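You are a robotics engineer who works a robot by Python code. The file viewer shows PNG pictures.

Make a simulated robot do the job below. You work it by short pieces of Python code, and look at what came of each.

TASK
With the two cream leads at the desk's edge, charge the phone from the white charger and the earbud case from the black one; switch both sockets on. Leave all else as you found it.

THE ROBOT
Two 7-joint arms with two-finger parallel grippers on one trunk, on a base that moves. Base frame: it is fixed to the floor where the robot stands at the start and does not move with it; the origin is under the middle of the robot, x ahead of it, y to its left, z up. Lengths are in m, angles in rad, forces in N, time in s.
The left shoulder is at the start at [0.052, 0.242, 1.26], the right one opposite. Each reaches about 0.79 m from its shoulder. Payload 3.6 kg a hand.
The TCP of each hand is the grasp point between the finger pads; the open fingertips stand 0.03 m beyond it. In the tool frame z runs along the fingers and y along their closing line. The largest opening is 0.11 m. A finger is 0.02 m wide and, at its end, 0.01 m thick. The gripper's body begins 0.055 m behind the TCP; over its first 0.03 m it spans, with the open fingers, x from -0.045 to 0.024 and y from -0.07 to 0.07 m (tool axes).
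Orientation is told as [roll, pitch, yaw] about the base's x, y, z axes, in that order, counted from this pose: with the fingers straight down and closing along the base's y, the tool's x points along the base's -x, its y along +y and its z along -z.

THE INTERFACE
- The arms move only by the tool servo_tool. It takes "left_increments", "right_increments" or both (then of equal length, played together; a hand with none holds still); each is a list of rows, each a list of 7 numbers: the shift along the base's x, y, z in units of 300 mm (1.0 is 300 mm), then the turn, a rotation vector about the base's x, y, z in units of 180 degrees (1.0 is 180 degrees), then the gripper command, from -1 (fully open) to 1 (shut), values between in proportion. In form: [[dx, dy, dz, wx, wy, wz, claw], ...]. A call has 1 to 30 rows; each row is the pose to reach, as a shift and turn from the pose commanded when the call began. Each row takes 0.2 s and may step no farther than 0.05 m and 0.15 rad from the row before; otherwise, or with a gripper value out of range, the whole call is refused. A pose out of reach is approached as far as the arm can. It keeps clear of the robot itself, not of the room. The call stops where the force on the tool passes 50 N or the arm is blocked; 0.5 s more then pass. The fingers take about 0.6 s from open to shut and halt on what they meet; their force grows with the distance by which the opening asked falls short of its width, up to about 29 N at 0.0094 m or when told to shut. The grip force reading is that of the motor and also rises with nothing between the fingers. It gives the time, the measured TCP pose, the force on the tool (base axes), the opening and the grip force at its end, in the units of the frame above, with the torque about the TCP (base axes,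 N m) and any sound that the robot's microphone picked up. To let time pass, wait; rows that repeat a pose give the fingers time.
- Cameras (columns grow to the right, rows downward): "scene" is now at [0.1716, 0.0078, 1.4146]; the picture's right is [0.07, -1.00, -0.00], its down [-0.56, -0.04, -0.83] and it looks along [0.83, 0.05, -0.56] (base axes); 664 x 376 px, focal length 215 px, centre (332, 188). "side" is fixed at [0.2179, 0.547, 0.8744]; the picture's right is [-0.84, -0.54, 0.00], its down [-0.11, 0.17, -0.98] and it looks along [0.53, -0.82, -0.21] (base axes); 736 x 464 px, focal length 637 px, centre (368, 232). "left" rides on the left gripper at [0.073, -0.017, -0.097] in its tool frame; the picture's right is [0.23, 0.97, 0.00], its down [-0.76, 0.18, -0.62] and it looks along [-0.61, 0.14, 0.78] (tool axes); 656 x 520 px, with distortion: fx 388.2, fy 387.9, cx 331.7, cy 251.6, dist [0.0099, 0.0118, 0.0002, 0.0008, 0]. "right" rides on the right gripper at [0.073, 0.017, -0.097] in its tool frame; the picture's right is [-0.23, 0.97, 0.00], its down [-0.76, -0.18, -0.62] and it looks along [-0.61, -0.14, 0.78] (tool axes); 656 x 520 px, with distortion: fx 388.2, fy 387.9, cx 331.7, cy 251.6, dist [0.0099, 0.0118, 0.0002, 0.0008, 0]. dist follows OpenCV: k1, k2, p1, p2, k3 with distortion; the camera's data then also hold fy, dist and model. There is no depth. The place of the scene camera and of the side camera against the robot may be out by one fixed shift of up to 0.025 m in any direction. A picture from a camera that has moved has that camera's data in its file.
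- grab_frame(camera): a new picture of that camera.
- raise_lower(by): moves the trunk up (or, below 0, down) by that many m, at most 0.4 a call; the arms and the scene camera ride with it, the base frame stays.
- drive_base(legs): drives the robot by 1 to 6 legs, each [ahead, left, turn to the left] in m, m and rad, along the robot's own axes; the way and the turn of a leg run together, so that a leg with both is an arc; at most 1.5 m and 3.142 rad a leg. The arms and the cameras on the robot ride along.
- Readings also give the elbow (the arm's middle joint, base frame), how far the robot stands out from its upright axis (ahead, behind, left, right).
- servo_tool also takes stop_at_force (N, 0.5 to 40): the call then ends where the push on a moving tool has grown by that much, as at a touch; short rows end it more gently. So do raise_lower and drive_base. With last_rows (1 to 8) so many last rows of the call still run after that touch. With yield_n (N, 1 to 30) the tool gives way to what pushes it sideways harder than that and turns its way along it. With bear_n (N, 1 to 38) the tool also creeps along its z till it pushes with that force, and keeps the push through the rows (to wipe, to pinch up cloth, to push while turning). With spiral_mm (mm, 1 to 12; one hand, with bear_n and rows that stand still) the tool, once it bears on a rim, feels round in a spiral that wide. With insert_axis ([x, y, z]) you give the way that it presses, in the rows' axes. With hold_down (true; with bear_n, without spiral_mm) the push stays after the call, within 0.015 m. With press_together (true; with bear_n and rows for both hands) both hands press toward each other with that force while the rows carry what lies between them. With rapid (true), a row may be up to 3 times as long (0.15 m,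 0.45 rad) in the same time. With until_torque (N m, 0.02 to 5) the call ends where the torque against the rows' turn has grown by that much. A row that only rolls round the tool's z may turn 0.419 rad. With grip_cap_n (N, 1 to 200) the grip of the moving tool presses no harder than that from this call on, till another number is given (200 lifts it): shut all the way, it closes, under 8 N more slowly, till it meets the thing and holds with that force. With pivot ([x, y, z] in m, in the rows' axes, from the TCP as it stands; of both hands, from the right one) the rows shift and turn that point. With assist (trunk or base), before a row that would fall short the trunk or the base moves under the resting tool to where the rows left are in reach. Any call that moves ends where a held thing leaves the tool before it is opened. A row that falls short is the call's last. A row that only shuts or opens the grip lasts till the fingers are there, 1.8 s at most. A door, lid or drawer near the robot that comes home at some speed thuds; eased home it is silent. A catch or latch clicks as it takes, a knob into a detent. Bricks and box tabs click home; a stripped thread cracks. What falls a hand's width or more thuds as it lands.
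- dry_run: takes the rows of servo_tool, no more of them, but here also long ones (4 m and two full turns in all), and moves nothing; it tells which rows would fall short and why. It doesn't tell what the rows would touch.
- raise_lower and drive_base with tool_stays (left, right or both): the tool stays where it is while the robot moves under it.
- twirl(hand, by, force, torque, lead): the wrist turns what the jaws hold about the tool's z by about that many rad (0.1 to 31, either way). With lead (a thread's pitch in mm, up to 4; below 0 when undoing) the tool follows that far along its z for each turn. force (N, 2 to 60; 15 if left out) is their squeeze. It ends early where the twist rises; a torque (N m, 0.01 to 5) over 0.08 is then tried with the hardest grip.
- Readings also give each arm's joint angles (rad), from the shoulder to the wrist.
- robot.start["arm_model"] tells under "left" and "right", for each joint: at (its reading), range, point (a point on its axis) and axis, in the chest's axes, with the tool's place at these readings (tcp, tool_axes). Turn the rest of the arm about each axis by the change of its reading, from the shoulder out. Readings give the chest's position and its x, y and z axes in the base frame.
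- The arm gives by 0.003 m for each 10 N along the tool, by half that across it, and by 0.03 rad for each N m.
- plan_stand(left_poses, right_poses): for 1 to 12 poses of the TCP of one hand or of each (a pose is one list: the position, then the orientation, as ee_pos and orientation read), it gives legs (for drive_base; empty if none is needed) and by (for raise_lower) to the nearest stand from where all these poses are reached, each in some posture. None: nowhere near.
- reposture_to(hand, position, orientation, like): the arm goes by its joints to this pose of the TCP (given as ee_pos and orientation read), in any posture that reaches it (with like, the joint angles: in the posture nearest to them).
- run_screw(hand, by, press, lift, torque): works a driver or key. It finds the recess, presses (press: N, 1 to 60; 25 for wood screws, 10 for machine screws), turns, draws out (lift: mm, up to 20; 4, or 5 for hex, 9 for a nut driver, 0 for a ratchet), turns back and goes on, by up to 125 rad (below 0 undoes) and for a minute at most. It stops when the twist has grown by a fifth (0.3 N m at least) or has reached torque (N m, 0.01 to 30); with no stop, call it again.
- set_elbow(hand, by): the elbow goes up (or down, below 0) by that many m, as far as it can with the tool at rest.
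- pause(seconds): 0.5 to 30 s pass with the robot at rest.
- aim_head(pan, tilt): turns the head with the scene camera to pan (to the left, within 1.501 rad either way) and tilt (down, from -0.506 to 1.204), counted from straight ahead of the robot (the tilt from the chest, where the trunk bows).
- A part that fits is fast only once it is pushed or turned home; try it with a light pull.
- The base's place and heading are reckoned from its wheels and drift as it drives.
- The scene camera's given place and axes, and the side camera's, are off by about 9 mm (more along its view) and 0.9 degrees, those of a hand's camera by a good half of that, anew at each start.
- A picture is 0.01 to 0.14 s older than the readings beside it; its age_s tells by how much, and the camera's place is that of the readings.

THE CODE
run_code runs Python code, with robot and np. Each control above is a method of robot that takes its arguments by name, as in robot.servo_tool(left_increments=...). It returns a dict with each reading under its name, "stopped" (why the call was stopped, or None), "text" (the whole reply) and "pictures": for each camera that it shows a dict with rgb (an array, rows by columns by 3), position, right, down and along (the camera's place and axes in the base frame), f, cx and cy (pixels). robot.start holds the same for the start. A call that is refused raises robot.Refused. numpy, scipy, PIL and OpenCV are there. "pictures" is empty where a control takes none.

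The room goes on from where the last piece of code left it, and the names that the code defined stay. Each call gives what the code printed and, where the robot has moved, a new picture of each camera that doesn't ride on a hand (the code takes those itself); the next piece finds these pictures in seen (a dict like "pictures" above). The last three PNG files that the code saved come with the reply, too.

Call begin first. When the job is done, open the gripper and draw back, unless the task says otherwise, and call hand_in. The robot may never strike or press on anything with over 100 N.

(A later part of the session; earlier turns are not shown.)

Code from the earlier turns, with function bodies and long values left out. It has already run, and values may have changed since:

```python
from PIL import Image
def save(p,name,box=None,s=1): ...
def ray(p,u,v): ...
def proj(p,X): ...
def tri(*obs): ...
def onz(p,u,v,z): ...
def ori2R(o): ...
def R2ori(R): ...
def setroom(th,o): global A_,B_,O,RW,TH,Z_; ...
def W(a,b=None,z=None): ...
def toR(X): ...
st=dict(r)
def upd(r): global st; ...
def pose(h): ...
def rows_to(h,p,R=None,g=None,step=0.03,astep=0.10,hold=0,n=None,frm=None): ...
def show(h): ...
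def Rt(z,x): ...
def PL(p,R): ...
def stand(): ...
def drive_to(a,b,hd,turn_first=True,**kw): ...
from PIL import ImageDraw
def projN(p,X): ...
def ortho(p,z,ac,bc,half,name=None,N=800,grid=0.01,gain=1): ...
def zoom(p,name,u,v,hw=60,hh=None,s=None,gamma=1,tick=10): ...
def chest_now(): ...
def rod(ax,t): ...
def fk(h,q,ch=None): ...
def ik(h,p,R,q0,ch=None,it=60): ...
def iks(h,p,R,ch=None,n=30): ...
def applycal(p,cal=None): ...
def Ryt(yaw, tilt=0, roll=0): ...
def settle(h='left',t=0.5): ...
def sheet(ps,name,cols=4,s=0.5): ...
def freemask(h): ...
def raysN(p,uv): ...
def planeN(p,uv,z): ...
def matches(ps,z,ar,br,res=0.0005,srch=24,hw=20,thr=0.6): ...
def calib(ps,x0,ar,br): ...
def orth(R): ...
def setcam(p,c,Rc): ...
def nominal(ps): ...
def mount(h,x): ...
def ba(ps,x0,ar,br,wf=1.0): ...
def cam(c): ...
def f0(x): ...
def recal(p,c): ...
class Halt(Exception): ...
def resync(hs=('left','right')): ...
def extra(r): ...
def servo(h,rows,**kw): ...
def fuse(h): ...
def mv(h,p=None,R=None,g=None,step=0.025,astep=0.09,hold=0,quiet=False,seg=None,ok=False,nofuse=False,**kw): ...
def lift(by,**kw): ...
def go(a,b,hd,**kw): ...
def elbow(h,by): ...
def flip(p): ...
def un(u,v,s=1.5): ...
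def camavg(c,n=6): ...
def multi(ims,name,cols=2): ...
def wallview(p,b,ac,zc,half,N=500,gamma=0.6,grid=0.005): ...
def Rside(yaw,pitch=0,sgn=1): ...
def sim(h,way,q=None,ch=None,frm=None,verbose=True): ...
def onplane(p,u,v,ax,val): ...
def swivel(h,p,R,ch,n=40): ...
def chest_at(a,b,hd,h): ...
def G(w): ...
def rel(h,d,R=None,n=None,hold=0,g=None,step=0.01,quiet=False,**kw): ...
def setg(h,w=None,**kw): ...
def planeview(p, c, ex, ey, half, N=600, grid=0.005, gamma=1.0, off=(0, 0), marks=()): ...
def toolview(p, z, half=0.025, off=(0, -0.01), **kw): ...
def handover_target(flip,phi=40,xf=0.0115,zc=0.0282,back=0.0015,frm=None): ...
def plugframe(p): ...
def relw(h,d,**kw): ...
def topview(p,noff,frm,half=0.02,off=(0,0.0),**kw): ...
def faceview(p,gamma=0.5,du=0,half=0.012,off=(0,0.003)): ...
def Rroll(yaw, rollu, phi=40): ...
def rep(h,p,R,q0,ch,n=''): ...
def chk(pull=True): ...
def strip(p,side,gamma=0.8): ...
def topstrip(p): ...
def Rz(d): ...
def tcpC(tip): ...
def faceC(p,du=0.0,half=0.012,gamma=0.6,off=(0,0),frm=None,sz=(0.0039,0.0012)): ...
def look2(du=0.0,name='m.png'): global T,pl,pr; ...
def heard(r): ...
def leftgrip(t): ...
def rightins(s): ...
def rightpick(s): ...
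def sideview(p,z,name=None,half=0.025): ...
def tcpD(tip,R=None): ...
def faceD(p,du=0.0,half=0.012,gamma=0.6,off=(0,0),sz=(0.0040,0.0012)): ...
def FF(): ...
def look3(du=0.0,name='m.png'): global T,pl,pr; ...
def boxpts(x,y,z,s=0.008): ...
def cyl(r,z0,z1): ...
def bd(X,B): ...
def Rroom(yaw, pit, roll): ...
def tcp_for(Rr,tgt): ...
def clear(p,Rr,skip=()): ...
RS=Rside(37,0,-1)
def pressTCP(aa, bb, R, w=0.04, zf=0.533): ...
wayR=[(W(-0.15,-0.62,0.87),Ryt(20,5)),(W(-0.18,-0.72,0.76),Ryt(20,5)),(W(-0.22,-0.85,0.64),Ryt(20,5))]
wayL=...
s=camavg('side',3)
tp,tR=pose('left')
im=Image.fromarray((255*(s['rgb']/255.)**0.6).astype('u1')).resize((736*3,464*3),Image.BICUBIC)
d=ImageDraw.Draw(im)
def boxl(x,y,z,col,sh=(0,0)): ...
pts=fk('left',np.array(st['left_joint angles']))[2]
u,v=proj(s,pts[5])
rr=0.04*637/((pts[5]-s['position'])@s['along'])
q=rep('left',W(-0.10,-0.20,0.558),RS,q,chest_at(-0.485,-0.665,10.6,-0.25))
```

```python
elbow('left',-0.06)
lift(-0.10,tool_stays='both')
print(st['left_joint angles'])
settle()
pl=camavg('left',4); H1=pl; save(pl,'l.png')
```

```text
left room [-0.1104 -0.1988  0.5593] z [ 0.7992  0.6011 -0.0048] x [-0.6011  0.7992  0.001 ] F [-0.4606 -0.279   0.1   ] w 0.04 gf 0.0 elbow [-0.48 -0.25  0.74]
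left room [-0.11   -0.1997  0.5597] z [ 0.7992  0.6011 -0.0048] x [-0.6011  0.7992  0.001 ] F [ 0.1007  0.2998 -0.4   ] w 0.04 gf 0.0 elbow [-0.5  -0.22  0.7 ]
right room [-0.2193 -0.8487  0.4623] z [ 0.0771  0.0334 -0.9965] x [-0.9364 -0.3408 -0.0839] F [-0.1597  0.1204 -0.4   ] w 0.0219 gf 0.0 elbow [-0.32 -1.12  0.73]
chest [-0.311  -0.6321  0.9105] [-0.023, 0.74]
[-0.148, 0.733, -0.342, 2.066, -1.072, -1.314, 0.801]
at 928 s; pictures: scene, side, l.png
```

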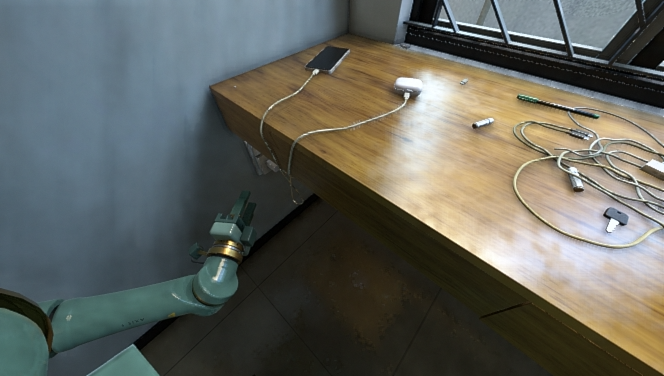

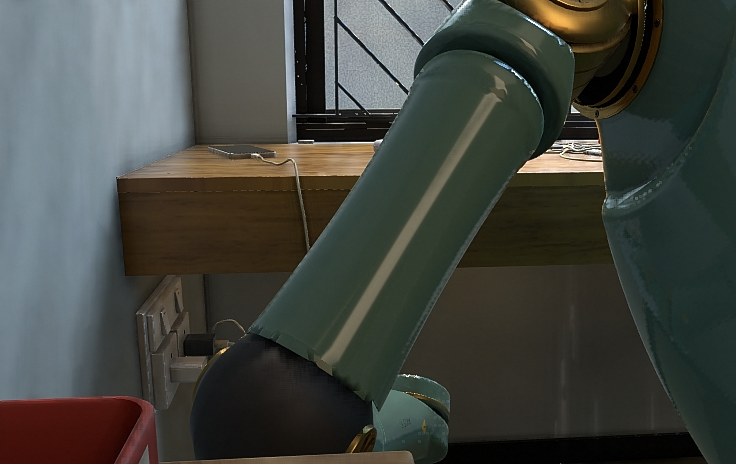

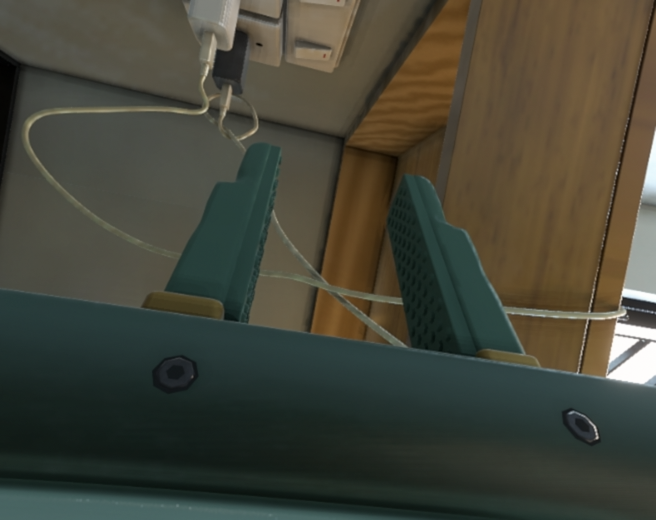

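```python
go(-0.425,-0.595,14,tool_stays='right')
settle()
pl=camavg('left',4); H2=pl; save(pl,'l.png'); print(st['left_joint angles'])
```

```text
None (array([-0.4192, -0.5967]), np.float64(14.38264460818251)) [0.485, 0.29, 0.522, 0.603]
left room [-0.0765 -0.1089  0.5601] z [ 0.763   0.6464 -0.0038] x [-0.6464  0.763  -0.001 ] F [ 0.081   0.4398 -0.4   ] w 0.04 gf 0.0 elbow [-0.46 -0.15  0.7 ]
right room [-0.2184 -0.8511  0.4632] z [ 0.0761  0.0332 -0.9965] x [-0.9358 -0.3427 -0.0829] F [ 0.3391 -0.3808 -0.4   ] w 0.0219 gf 0.0 elbow [-0.21 -1.09  0.83]
[-0.154, 0.738, -0.335, 2.084, -1.066, -1.318, 0.796]
at 932 s; pictures: scene, side, l.png
```

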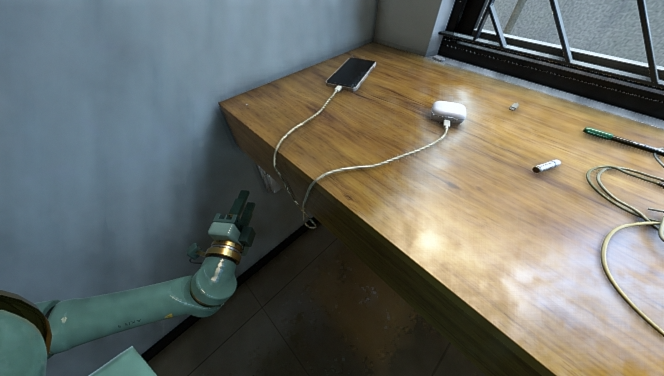

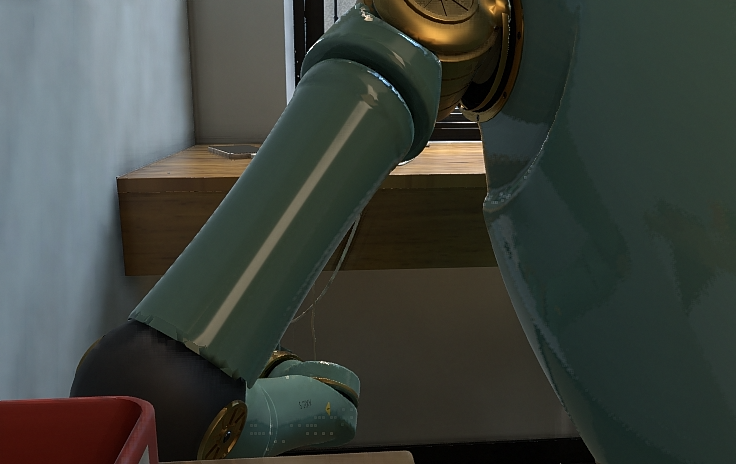

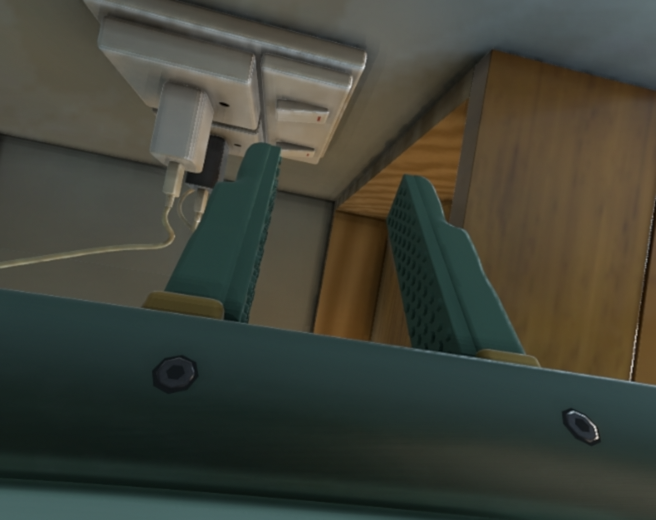

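```python
mv('left',W(-0.04,-0.075,0.556),RS,step=0.012,stop_at_force=5)
elbow('left',-0.05); settle()
pl=camavg('left',4); H3=pl; print(st['left_joint angles'])
a=zoom(H2,None,300,120,hw=90,s=4,gamma=0.6,tick=20); u,v=proj(H3,W(0.11,-0.016,0.543)); b=zoom(H3,None,u,v,hw=90,s=4,gamma=0.6,tick=20)
multi([a,b],'m.png'); save(H3,'l.png')
```

```text
left room [-0.0408 -0.0756  0.5562] z [ 0.7974  0.6035 -0.0048] x [-0.6034  0.7974  0.003 ] F [-0.1389  0.4803  0.    ] w 0.04 gf 0.1 elbow [-0.44 -0.12  0.7 ]
left room [-0.041  -0.0757  0.5562] z [ 0.7974  0.6035 -0.0048] x [-0.6034  0.7974  0.003 ] F [ 0.0394 -0.2801  0.1   ] w 0.04 gf 0.0 elbow [-0.46 -0.23  0.65]
[-0.113, 0.391, 0.03, 1.99, -1.405, -0.665, 0.579]
at 937 s; pictures: scene, side, m.png, l.png
```

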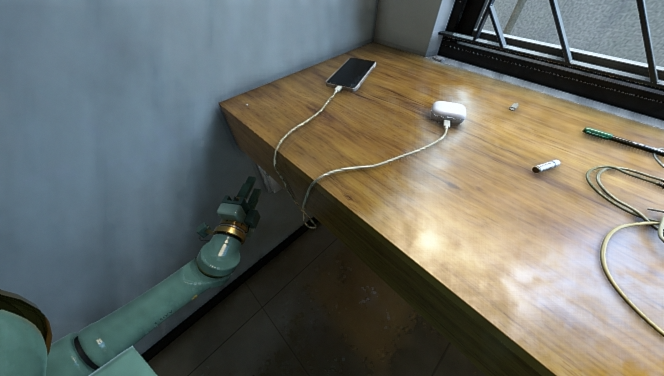

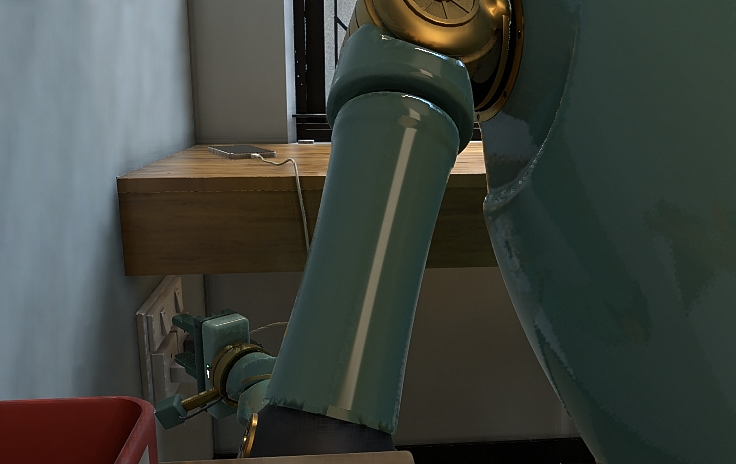

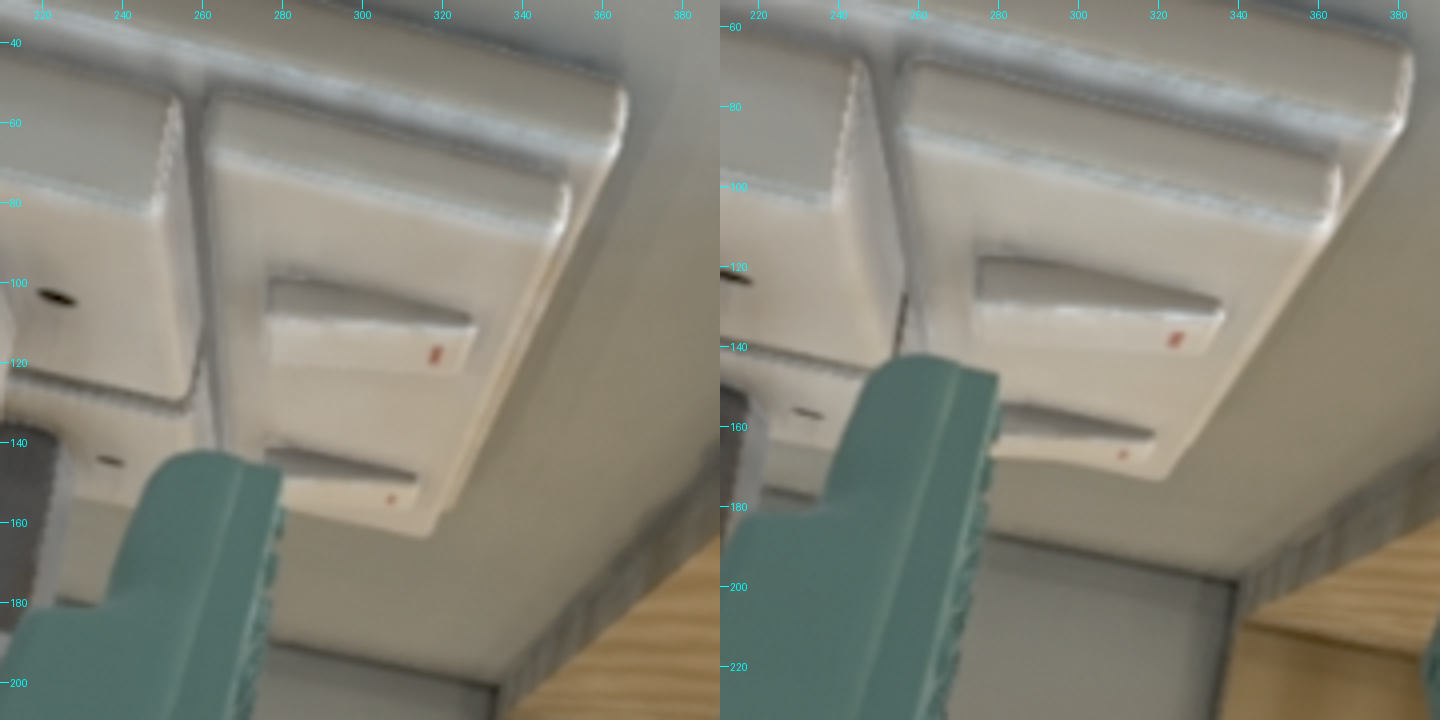

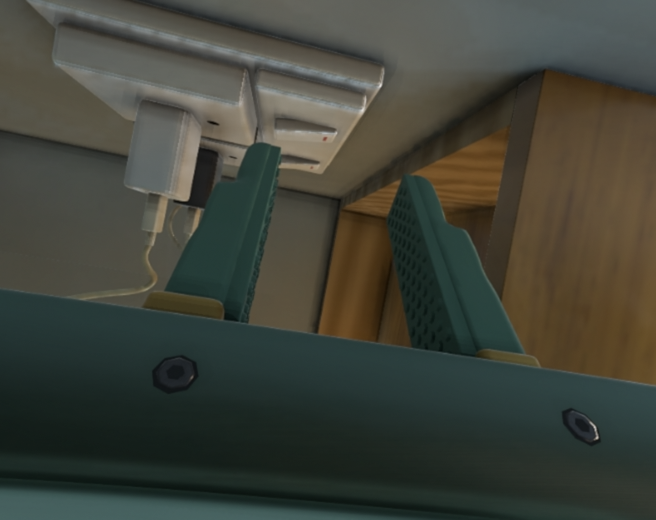

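```python
mv('left',W(-0.05,-0.115,0.50),RS,step=0.015,stop_at_force=5); settle()
H4=camavg('left',4); save(H4,'l.png')
for H in [H2,H3,H4]: print(np.round(proj(H,W(0.083,-0.016,0.556)),1),np.round(proj(H,W(0.176,-0.016,0.556)),1))
u,v=proj(H4,W(0.11,-0.016,0.543)); zoom(H4,'z.png',u,v,hw=75,gamma=0.6,tick=10)
```

```text
left room [-0.0504 -0.1126  0.4994] z [0.7992 0.6011 0.0022] x [-0.6011  0.7992  0.002 ] F [0.5416 0.7188 0.7   ] w 0.04 gf 0.1 elbow [-0.45 -0.25  0.64]
[319.6 118.5] [308.5 154.1]
[325.3 138.2] [312.4 166.5]
[419.8 103.8] [381.5 139.8]
at 942 s; pictures: scene, side, l.png, z.png
```

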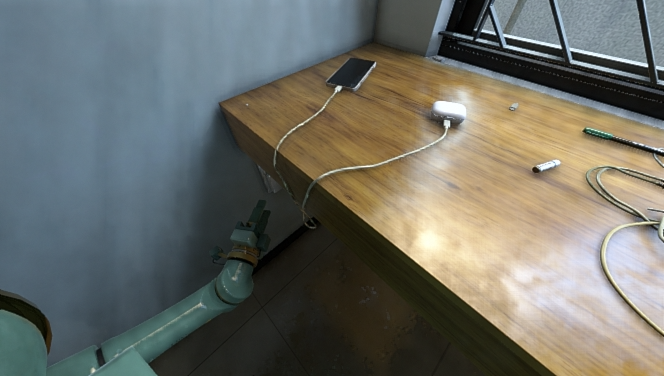

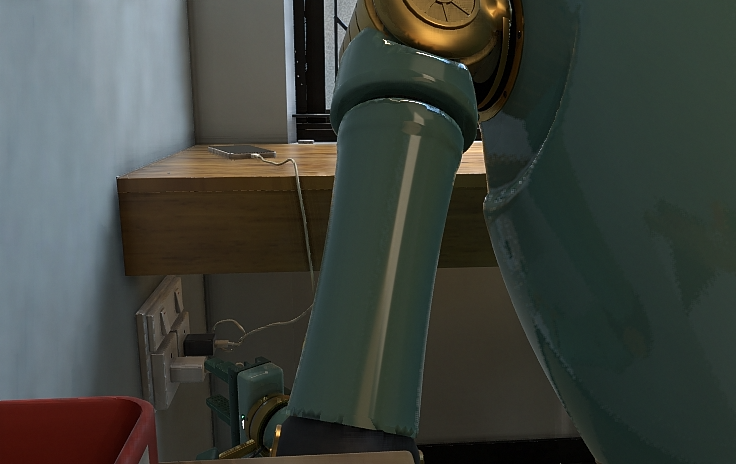

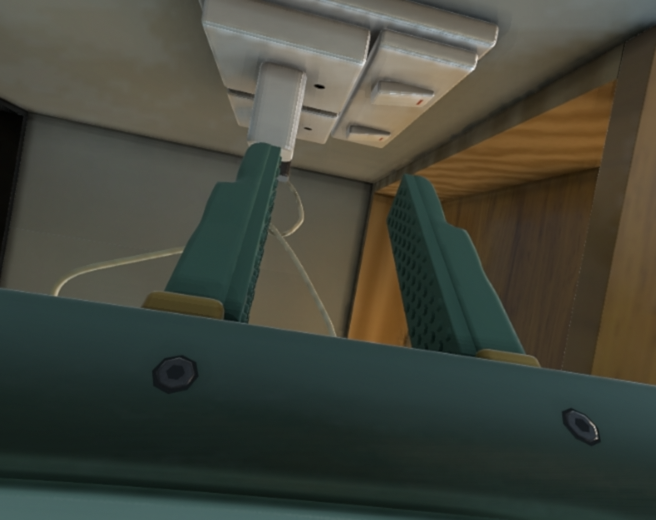

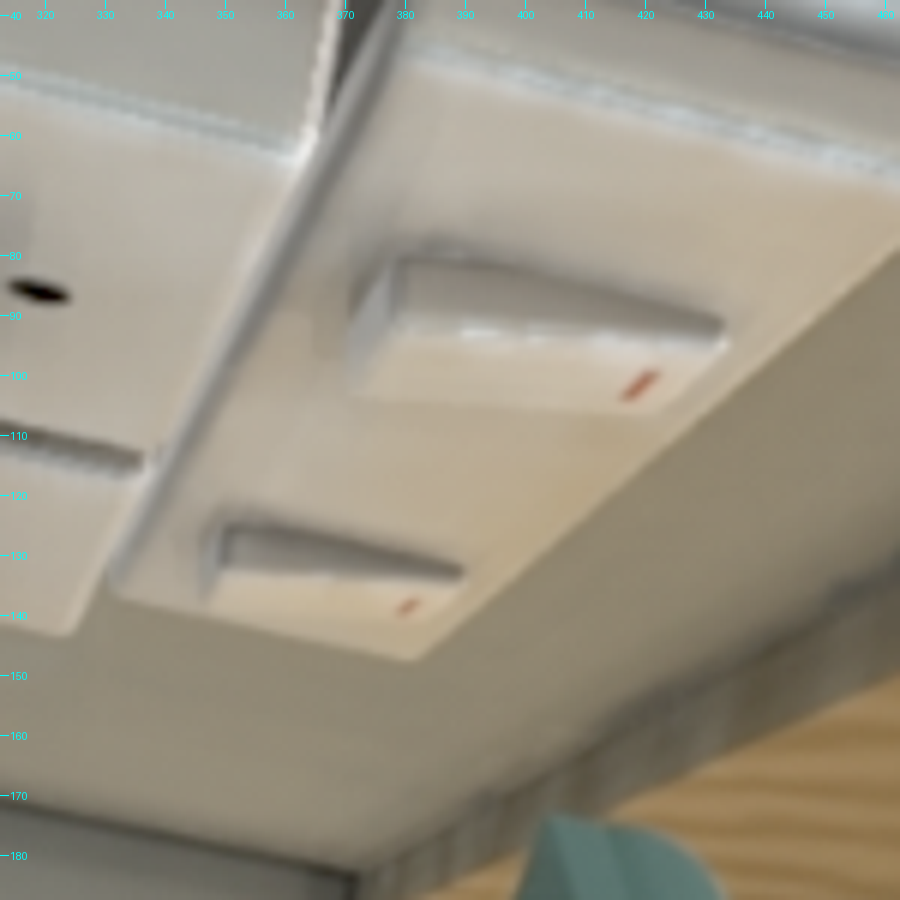

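```python
def T3(n,*o):
    X,e=tri(*o); print(n,toR(X).round(4),e); return toR(X)
T3('red w',(H2,318.3,118.3),(H3,324.5,138.3),(H4,419.3,101.7))
T3('red b',(H2,307.3,154.2),(H3,311.3,167),(H4,380.3,138.7))
T3('w near-bottom',(H2,276.5,109),(H3,275,129),(H4,378,91.5))
T3('b near-bottom',(H2,276,149),(H4,349,132.5))
T3('apron corner',(H2,492,51),(H3,545,70))
T3('back plate corner',(H2,364,67),(H3,381,84),(H4,497,44))
print('apron',onplane(H3,545,70,0,0.0),onplane(H3,505,280,0,0.0),onplane(H3,487,270,0,0.02))
print('lead1',[onplane(H1,u,v,0,-0.006).round(3) for u,v in [(625,314),(510,311),(400,301)]])
print('chw top',onplane(H3,186,112,0,0.063),onplane(H3,176,193,0,0.063))
q=np.array(st['left_joint angles'])
q=sim('left',[(W(-0.03,-0.07,0.557),RS),(pressTCP(0.083,-0.035,RS),RS),(pressTCP(0.083,-0.014,RS),RS),(pressTCP(0.176,-0.035,RS),RS),(pressTCP(0.176,-0.014,RS),RS)])
```

```text
red w [ 0.0812 -0.0163  0.5551] [0.0004, 0.0005, 0.0008]
red b [ 0.1751 -0.0163  0.5549] [0.0003, 0.0005, 0.0008]
w near-bottom [ 0.0735 -0.0194  0.5264] [0.0005, 0.0004, 0.0008]
b near-bottom [ 0.1699 -0.0186  0.526 ] [0.0009, 0.0009]
apron corner [0.0009 0.0075 0.6335] [0.0004, 0.0004]
back plate corner [ 0.0286 -0.0013  0.573 ] [0.0008, 0.0003, 0.0005]
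apron [0.     0.0074 0.6332] [ 0.     -0.0795  0.6335] [ 0.02   -0.0765  0.6364]
lead1 [array([-0.006, -0.211,  0.758]), array([-0.006, -0.221,  0.684]), array([-0.006, -0.226,  0.617])]
chw top [ 0.063  -0.0239  0.4814] [ 0.063  -0.0659  0.4834]
err 0.0001 q [-0.08  0.38  0.04  1.96 -1.41 -0.64  0.57] sh [-0.29 -0.31  0.9 ] el [-0.45 -0.23  0.64] wr [-0.18 -0.18  0.56]
err 0.0 q [ 0.24  0.34 -0.04  1.78 -1.24 -0.6   0.31] sh [-0.29 -0.31  0.9 ] el [-0.37 -0.22  0.61] wr [-0.09 -0.18  0.56]
err 0.0 q [ 0.25  0.38 -0.02  1.75 -1.24 -0.57  0.34] sh [-0.29 -0.31  0.9 ] el [-0.37 -0.21  0.61] wr [-0.09 -0.15  0.56]
err 0.0 q [ 0.54  0.28 -0.13  1.52 -1.22 -0.59  0.25] sh [-0.29 -0.31  0.9 ] el [-0.28 -0.22  0.6 ] wr [ 0.01 -0.18  0.56]
err 0.0 q [ 0.56  0.31 -0.11  1.49 -1.23 -0.56  0.28] sh [-0.29 -0.31  0.9 ] el [-0.27 -0.21  0.6 ] wr [ 0.01 -0.15  0.56]
at 942 s; pictures: none, as the robot has not moved
```

```python
WO=0.044
def ptc(aa,bb): return pressTCP(aa,bb,RS,w=WO,zf=0.531)
mv('left',W(-0.04,-0.08,0.558),RS,g=G(WO),step=0.015,stop_at_force=5)
mv('left',ptc(0.082,-0.040),RS,step=0.01,stop_at_force=4)
mv('left',ptc(0.082,-0.030),RS,step=0.005,hold=1,stop_at_force=4); settle(); print(st['left_mean force'],st['left_joint angles'])
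pl=camavg('left',4); save(pl,'l.png'); zoom(pl,'z.png',300,140,hw=75,gamma=0.6,tick=10)
```

```text
left room [-0.0393 -0.0803  0.5578] z [0.7992 0.6011 0.0022] x [-0.6011  0.7992  0.002 ] F [ 0.1389 -0.4803  1.1   ] w 0.044 gf 0.2 elbow [-0.47 -0.23  0.65]
left room [ 0.0629 -0.0664  0.5587] z [0.7992 0.6011 0.0022] x [-0.6011  0.7992  0.002 ] F [-0.0799  0.0602  1.    ] w 0.044 gf 0.1 elbow [-0.37 -0.23  0.6 ]
left room [ 0.0646 -0.0568  0.5576] z [0.7992 0.6011 0.0022] x [-0.6011  0.7992  0.    ] F [ 0.3195 -0.2407  0.3   ] w 0.044 gf 0.0 elbow [-0.37 -0.22  0.61]
[0.03, -0.38, 0.58] [0.243, 0.358, -0.033, 1.78, -1.232, -0.588, 0.318]
at 952 s; pictures: scene, side, l.png, z.png
```

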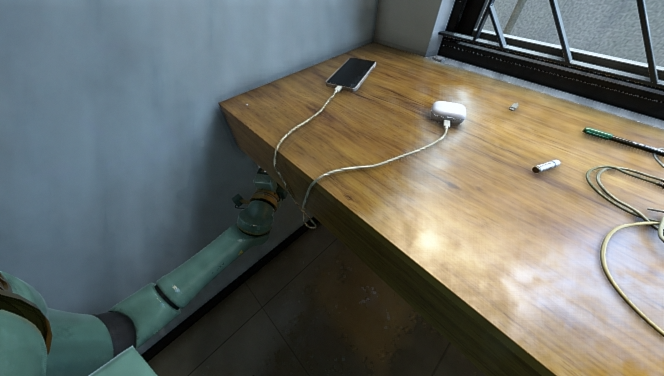

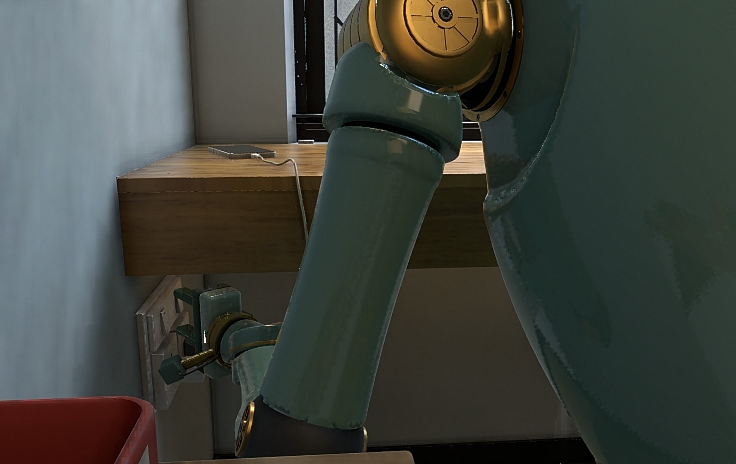

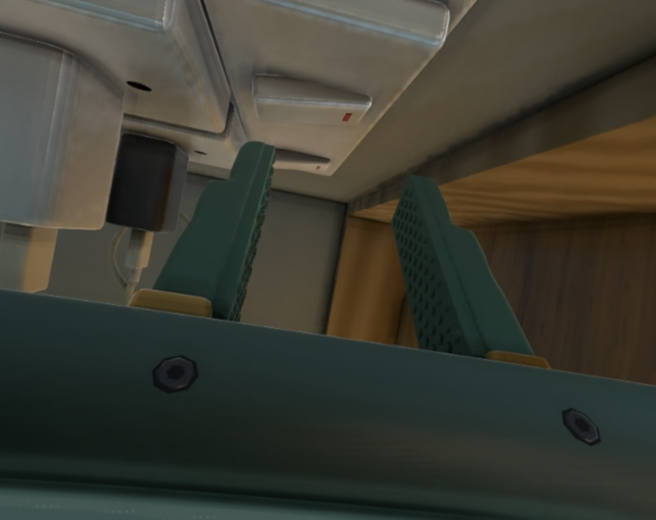

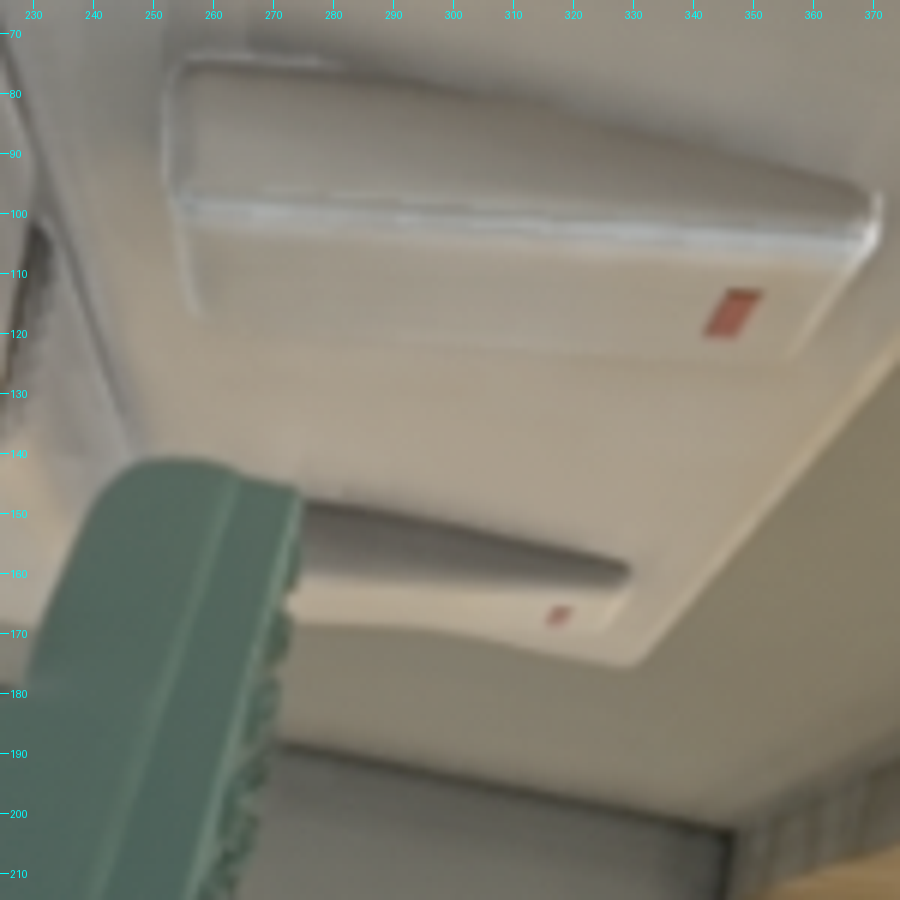

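```python
r=rel('left',[0,0.007,0],n=3,stop_at_force=4); heard(r)
r=rel('left',[0,0.009,0],n=9,hold=1,stop_at_force=7); print(r['stopped']); heard(r); r=settle(); heard(r); print(RW.T@np.array(st['left_mean force']))
pl=camavg('left',4); save(pl,'l.png'); zoom(pl,'z.png',300,140,hw=75,gamma=0.6,tick=10)
print(toR(pose('left')[0]),toR(ptc(0.082,-0.019)))
```

```text
left room [ 0.0656 -0.0483  0.5591] z [0.7992 0.6011 0.0022] x [-0.6011  0.7992  0.002 ] F [-0.14   -0.0197 -0.2   ] w 0.044 gf 0.0 elbow [-0.37 -0.22  0.61]
  >> heard: click
left room [ 0.0645 -0.0426  0.5578] z [0.8028 0.5962 0.0012] x [-0.5962  0.8028 -0.001 ] F [ 0.0685 -5.0602  1.    ] w 0.0438 gf 0.0 elbow [-0.37 -0.21  0.61]
None
>> heard: click
[ 0.4082 -5.1909  1.51  ]
[ 0.0645 -0.0426  0.5578] [ 0.0641 -0.045   0.558 ]
at 956 s; pictures: scene, side, l.png, z.png
```

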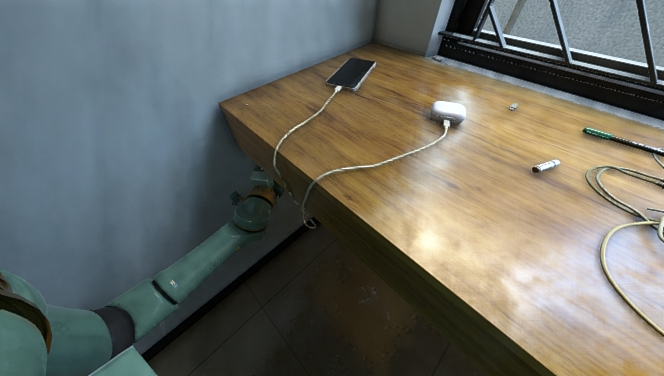

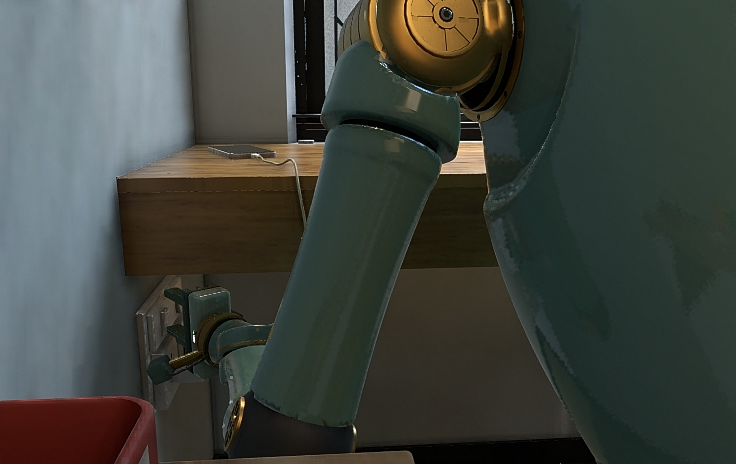

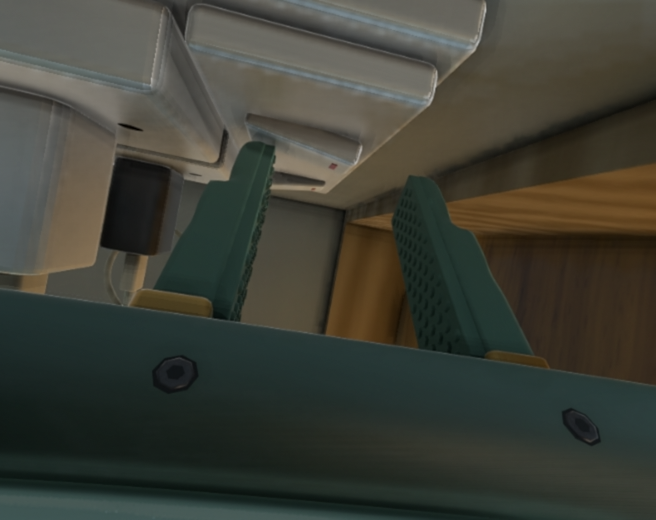

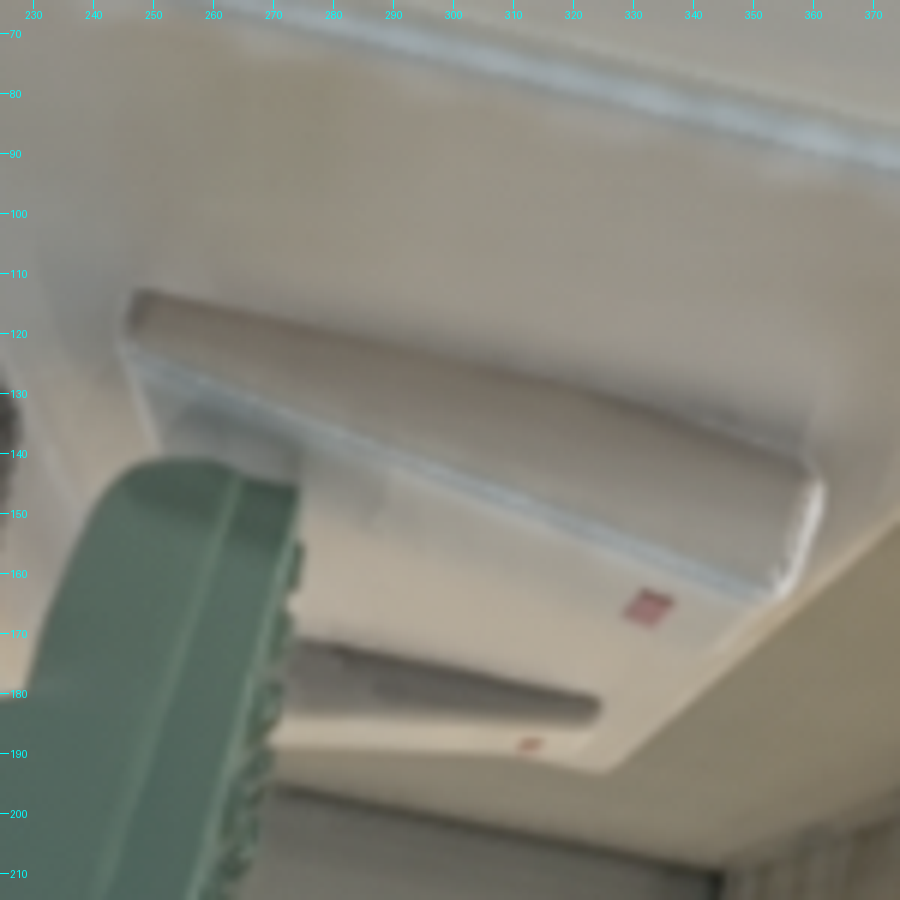

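```python
mv('left',ptc(0.082,-0.032),RS,step=0.005)
mv('left',ptc(0.125,-0.032),RS,step=0.008,stop_at_force=3); settle(); print(RW.T@np.array(st['left_mean force']))
s=cam('side'); a=zoom(s,None,215,330,hw=100,s=4,gamma=0.6,tick=50)
mv('left',ptc(0.175,-0.031),RS,step=0.008,stop_at_force=3); settle(); print(RW.T@np.array(st['left_mean force']))
s=cam('side'); b=zoom(s,None,215,330,hw=100,s=4,gamma=0.6,tick=50); multi([a,b],'m.png')
pl=camavg('left',4); save(pl,'l.png')
```

```text
left room [ 0.0656 -0.0583  0.5589] z [0.7986 0.6019 0.0002] x [-0.6019  0.7986 -0.001 ] F [ 0.941   0.4179 -0.8   ] w 0.0443 gf 0.1 elbow [-0.37 -0.22  0.61]
left room [ 0.1071 -0.0584  0.5568] z [0.7986 0.6019 0.0022] x [-0.6019  0.7986 -0.001 ] F [ 0.698  -0.9016 -0.4   ] w 0.0443 gf 0.1 elbow [-0.33 -0.22  0.6 ]
[-0.0197  0.14    0.01  ]
left room [ 0.1575 -0.0581  0.5589] z [0.7986 0.6019 0.0002] x [-0.6019  0.7986 -0.003 ] F [-0.2824 -1.0394 -1.1   ] w 0.0443 gf 0.0 elbow [-0.28 -0.22  0.6 ]
[-0.048  -0.0139 -0.49  ]
at 963 s; pictures: scene, side, m.png, l.png
```

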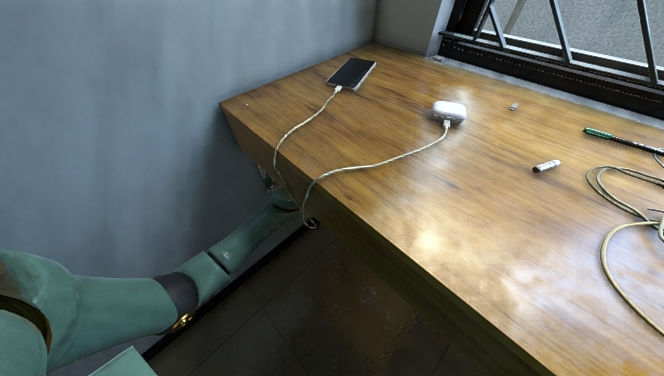

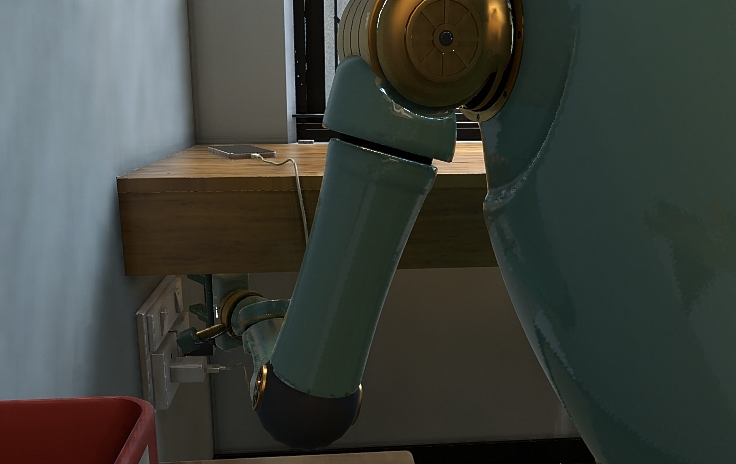

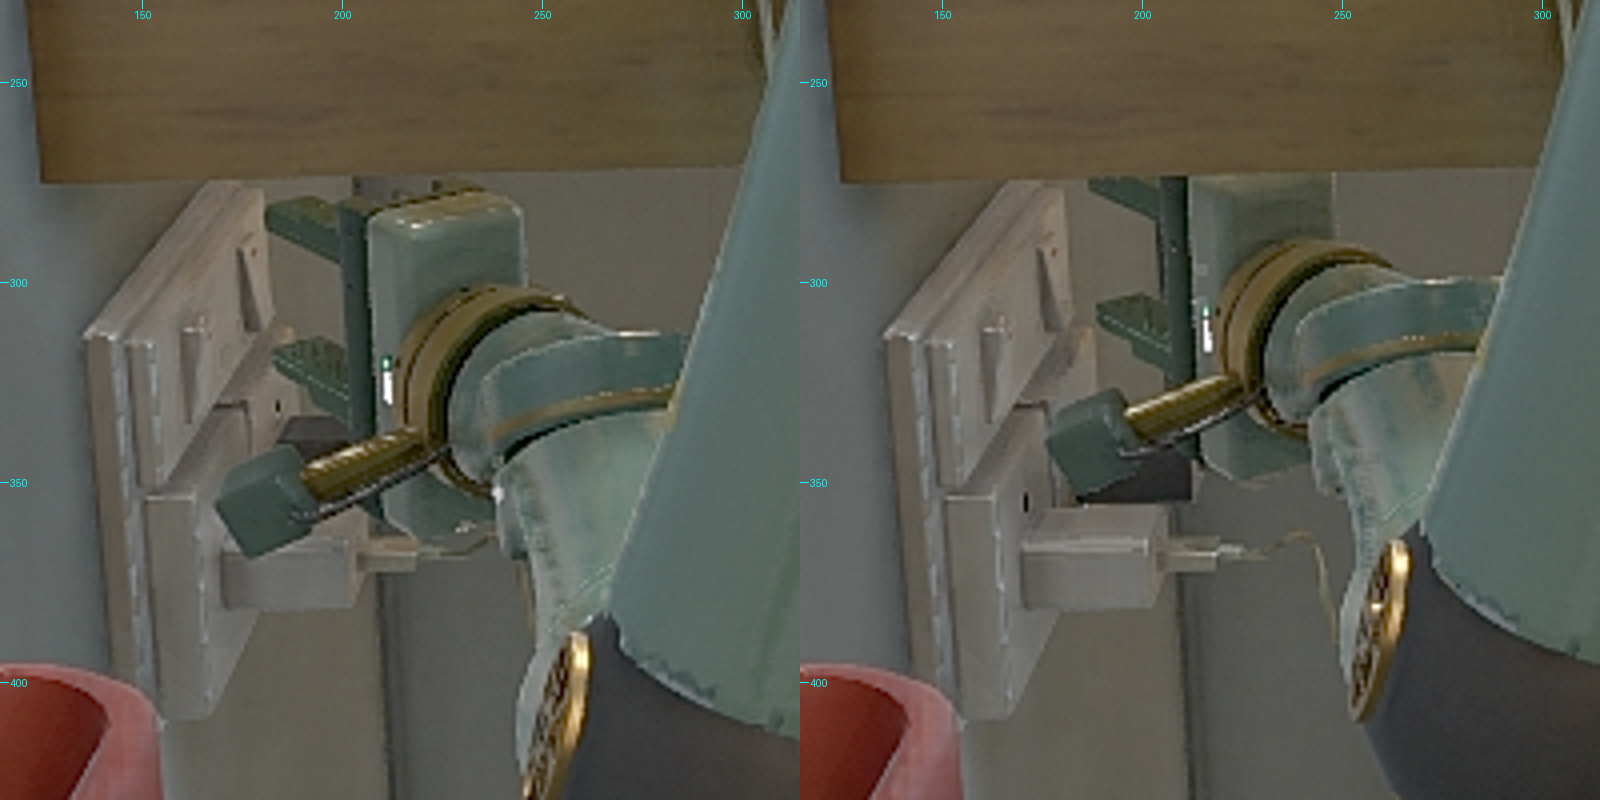

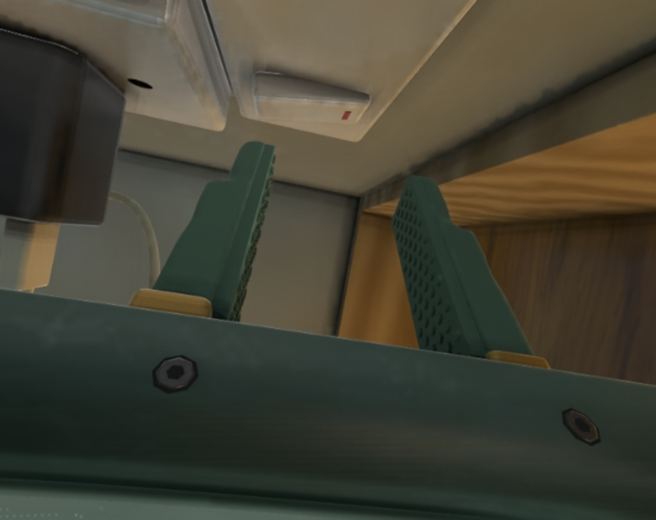

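```python
r=rel('left',[0,0.008,0],n=3,stop_at_force=4); heard(r)
r=rel('left',[0,0.0085,0],n=9,hold=1,stop_at_force=7); print(r['stopped']); heard(r); r=settle(); heard(r); print(RW.T@np.array(st['left_mean force']))
pl=camavg('left',4); a=zoom(pl,None,300,140,hw=75,s=4,gamma=0.6,tick=50)
mv('left',ptc(0.175,-0.032),RS,step=0.005); r=settle(); heard(r)
pl=camavg('left',4); b=zoom(pl,None,300,110,hw=75,s=4,gamma=0.6,tick=50); multi([a,b],'m.png')
```

```text
left room [ 0.1577 -0.0486  0.5601] z [0.7986 0.6019 0.0002] x [-0.6019  0.7986 -0.003 ] F [0.1609 0.3796 0.5   ] w 0.0443 gf 0.0 elbow [-0.28 -0.22  0.6 ]
  >> heard: click
left room [ 0.1575 -0.0432  0.5581] z [ 0.801   0.5986 -0.0018] x [-0.5987  0.801  -0.003 ] F [ 0.3509 -4.0208  0.5   ] w 0.0444 gf 0.0 elbow [-0.27 -0.21  0.6 ]
None
>> heard: click
[ 0.282  -4.3947 -0.24  ]
left room [ 0.1564 -0.0576  0.5575] z [ 0.7974  0.6034 -0.0008] x [-0.6034  0.7974 -0.003 ] F [-0.2407 -0.3195  0.    ] w 0.0441 gf 0.1 elbow [-0.28 -0.22  0.6 ]
at 969 s; pictures: scene, side, m.png
```

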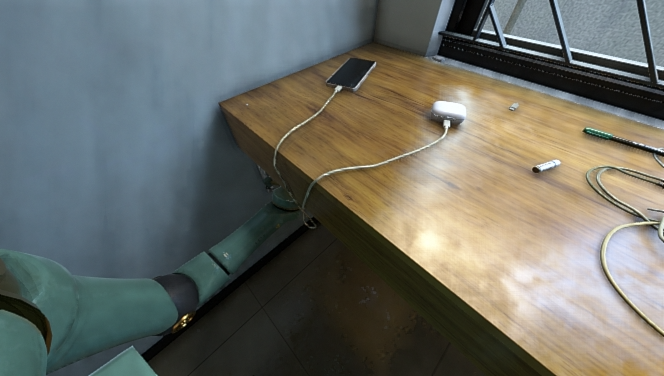

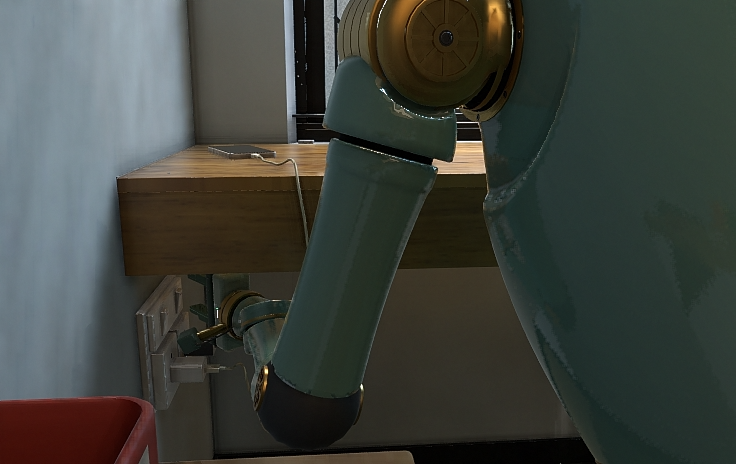

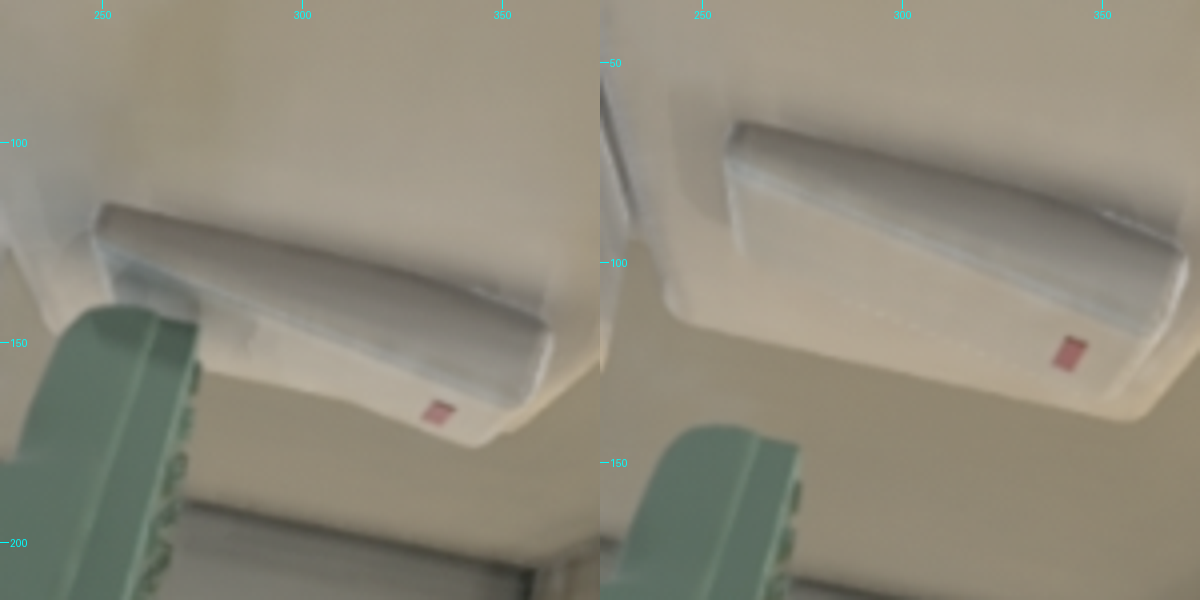

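```python
mv('left',ptc(0.08,-0.033),RS,step=0.01,stop_at_force=3)
mv('left',W(-0.04,-0.075,0.558),RS,step=0.012,stop_at_force=3)
mv('left',W(-0.06,-0.125,0.51),RS,step=0.015,stop_at_force=4); settle()
pl=camavg('left',5); save(pl,'l.png')
u,v=proj(pl,W(0.12,-0.05,0.51)); zoom(pl,'z.png',u,v,hw=130,gamma=0.6,tick=50)
r=upd(robot.aim_head(pan=0.25,tilt=0.35)); p=camavg('scene',4); u,v=proj(p,W(0.29,-0.23,0.77)); zoom(p,'a.png',u,v,hw=100,hh=50,s=6,tick=50)
```

```text
left room [ 0.0634 -0.0584  0.5598] z [ 0.7974  0.6034 -0.0008] x [-0.6034  0.7974 -0.001 ] F [1.1018 0.7975 0.3   ] w 0.0441 gf 0.0 elbow [-0.37 -0.22  0.61]
left room [-0.0399 -0.0755  0.559 ] z [ 0.7974  0.6034 -0.0008] x [-0.6034  0.7974 -0.003 ] F [0.1018 0.7998 0.7   ] w 0.0441 gf 0.1 elbow [-0.46 -0.24  0.65]
left room [-0.061  -0.1265  0.5105] z [ 0.7974  0.6034 -0.0008] x [-0.6034  0.7974 -0.003 ] F [ 0.4387 -0.581  -0.3   ] w 0.0441 gf 0.0 elbow [-0.47 -0.26  0.64]
at 985 s; pictures: scene, side, l.png, z.png, a.png
```

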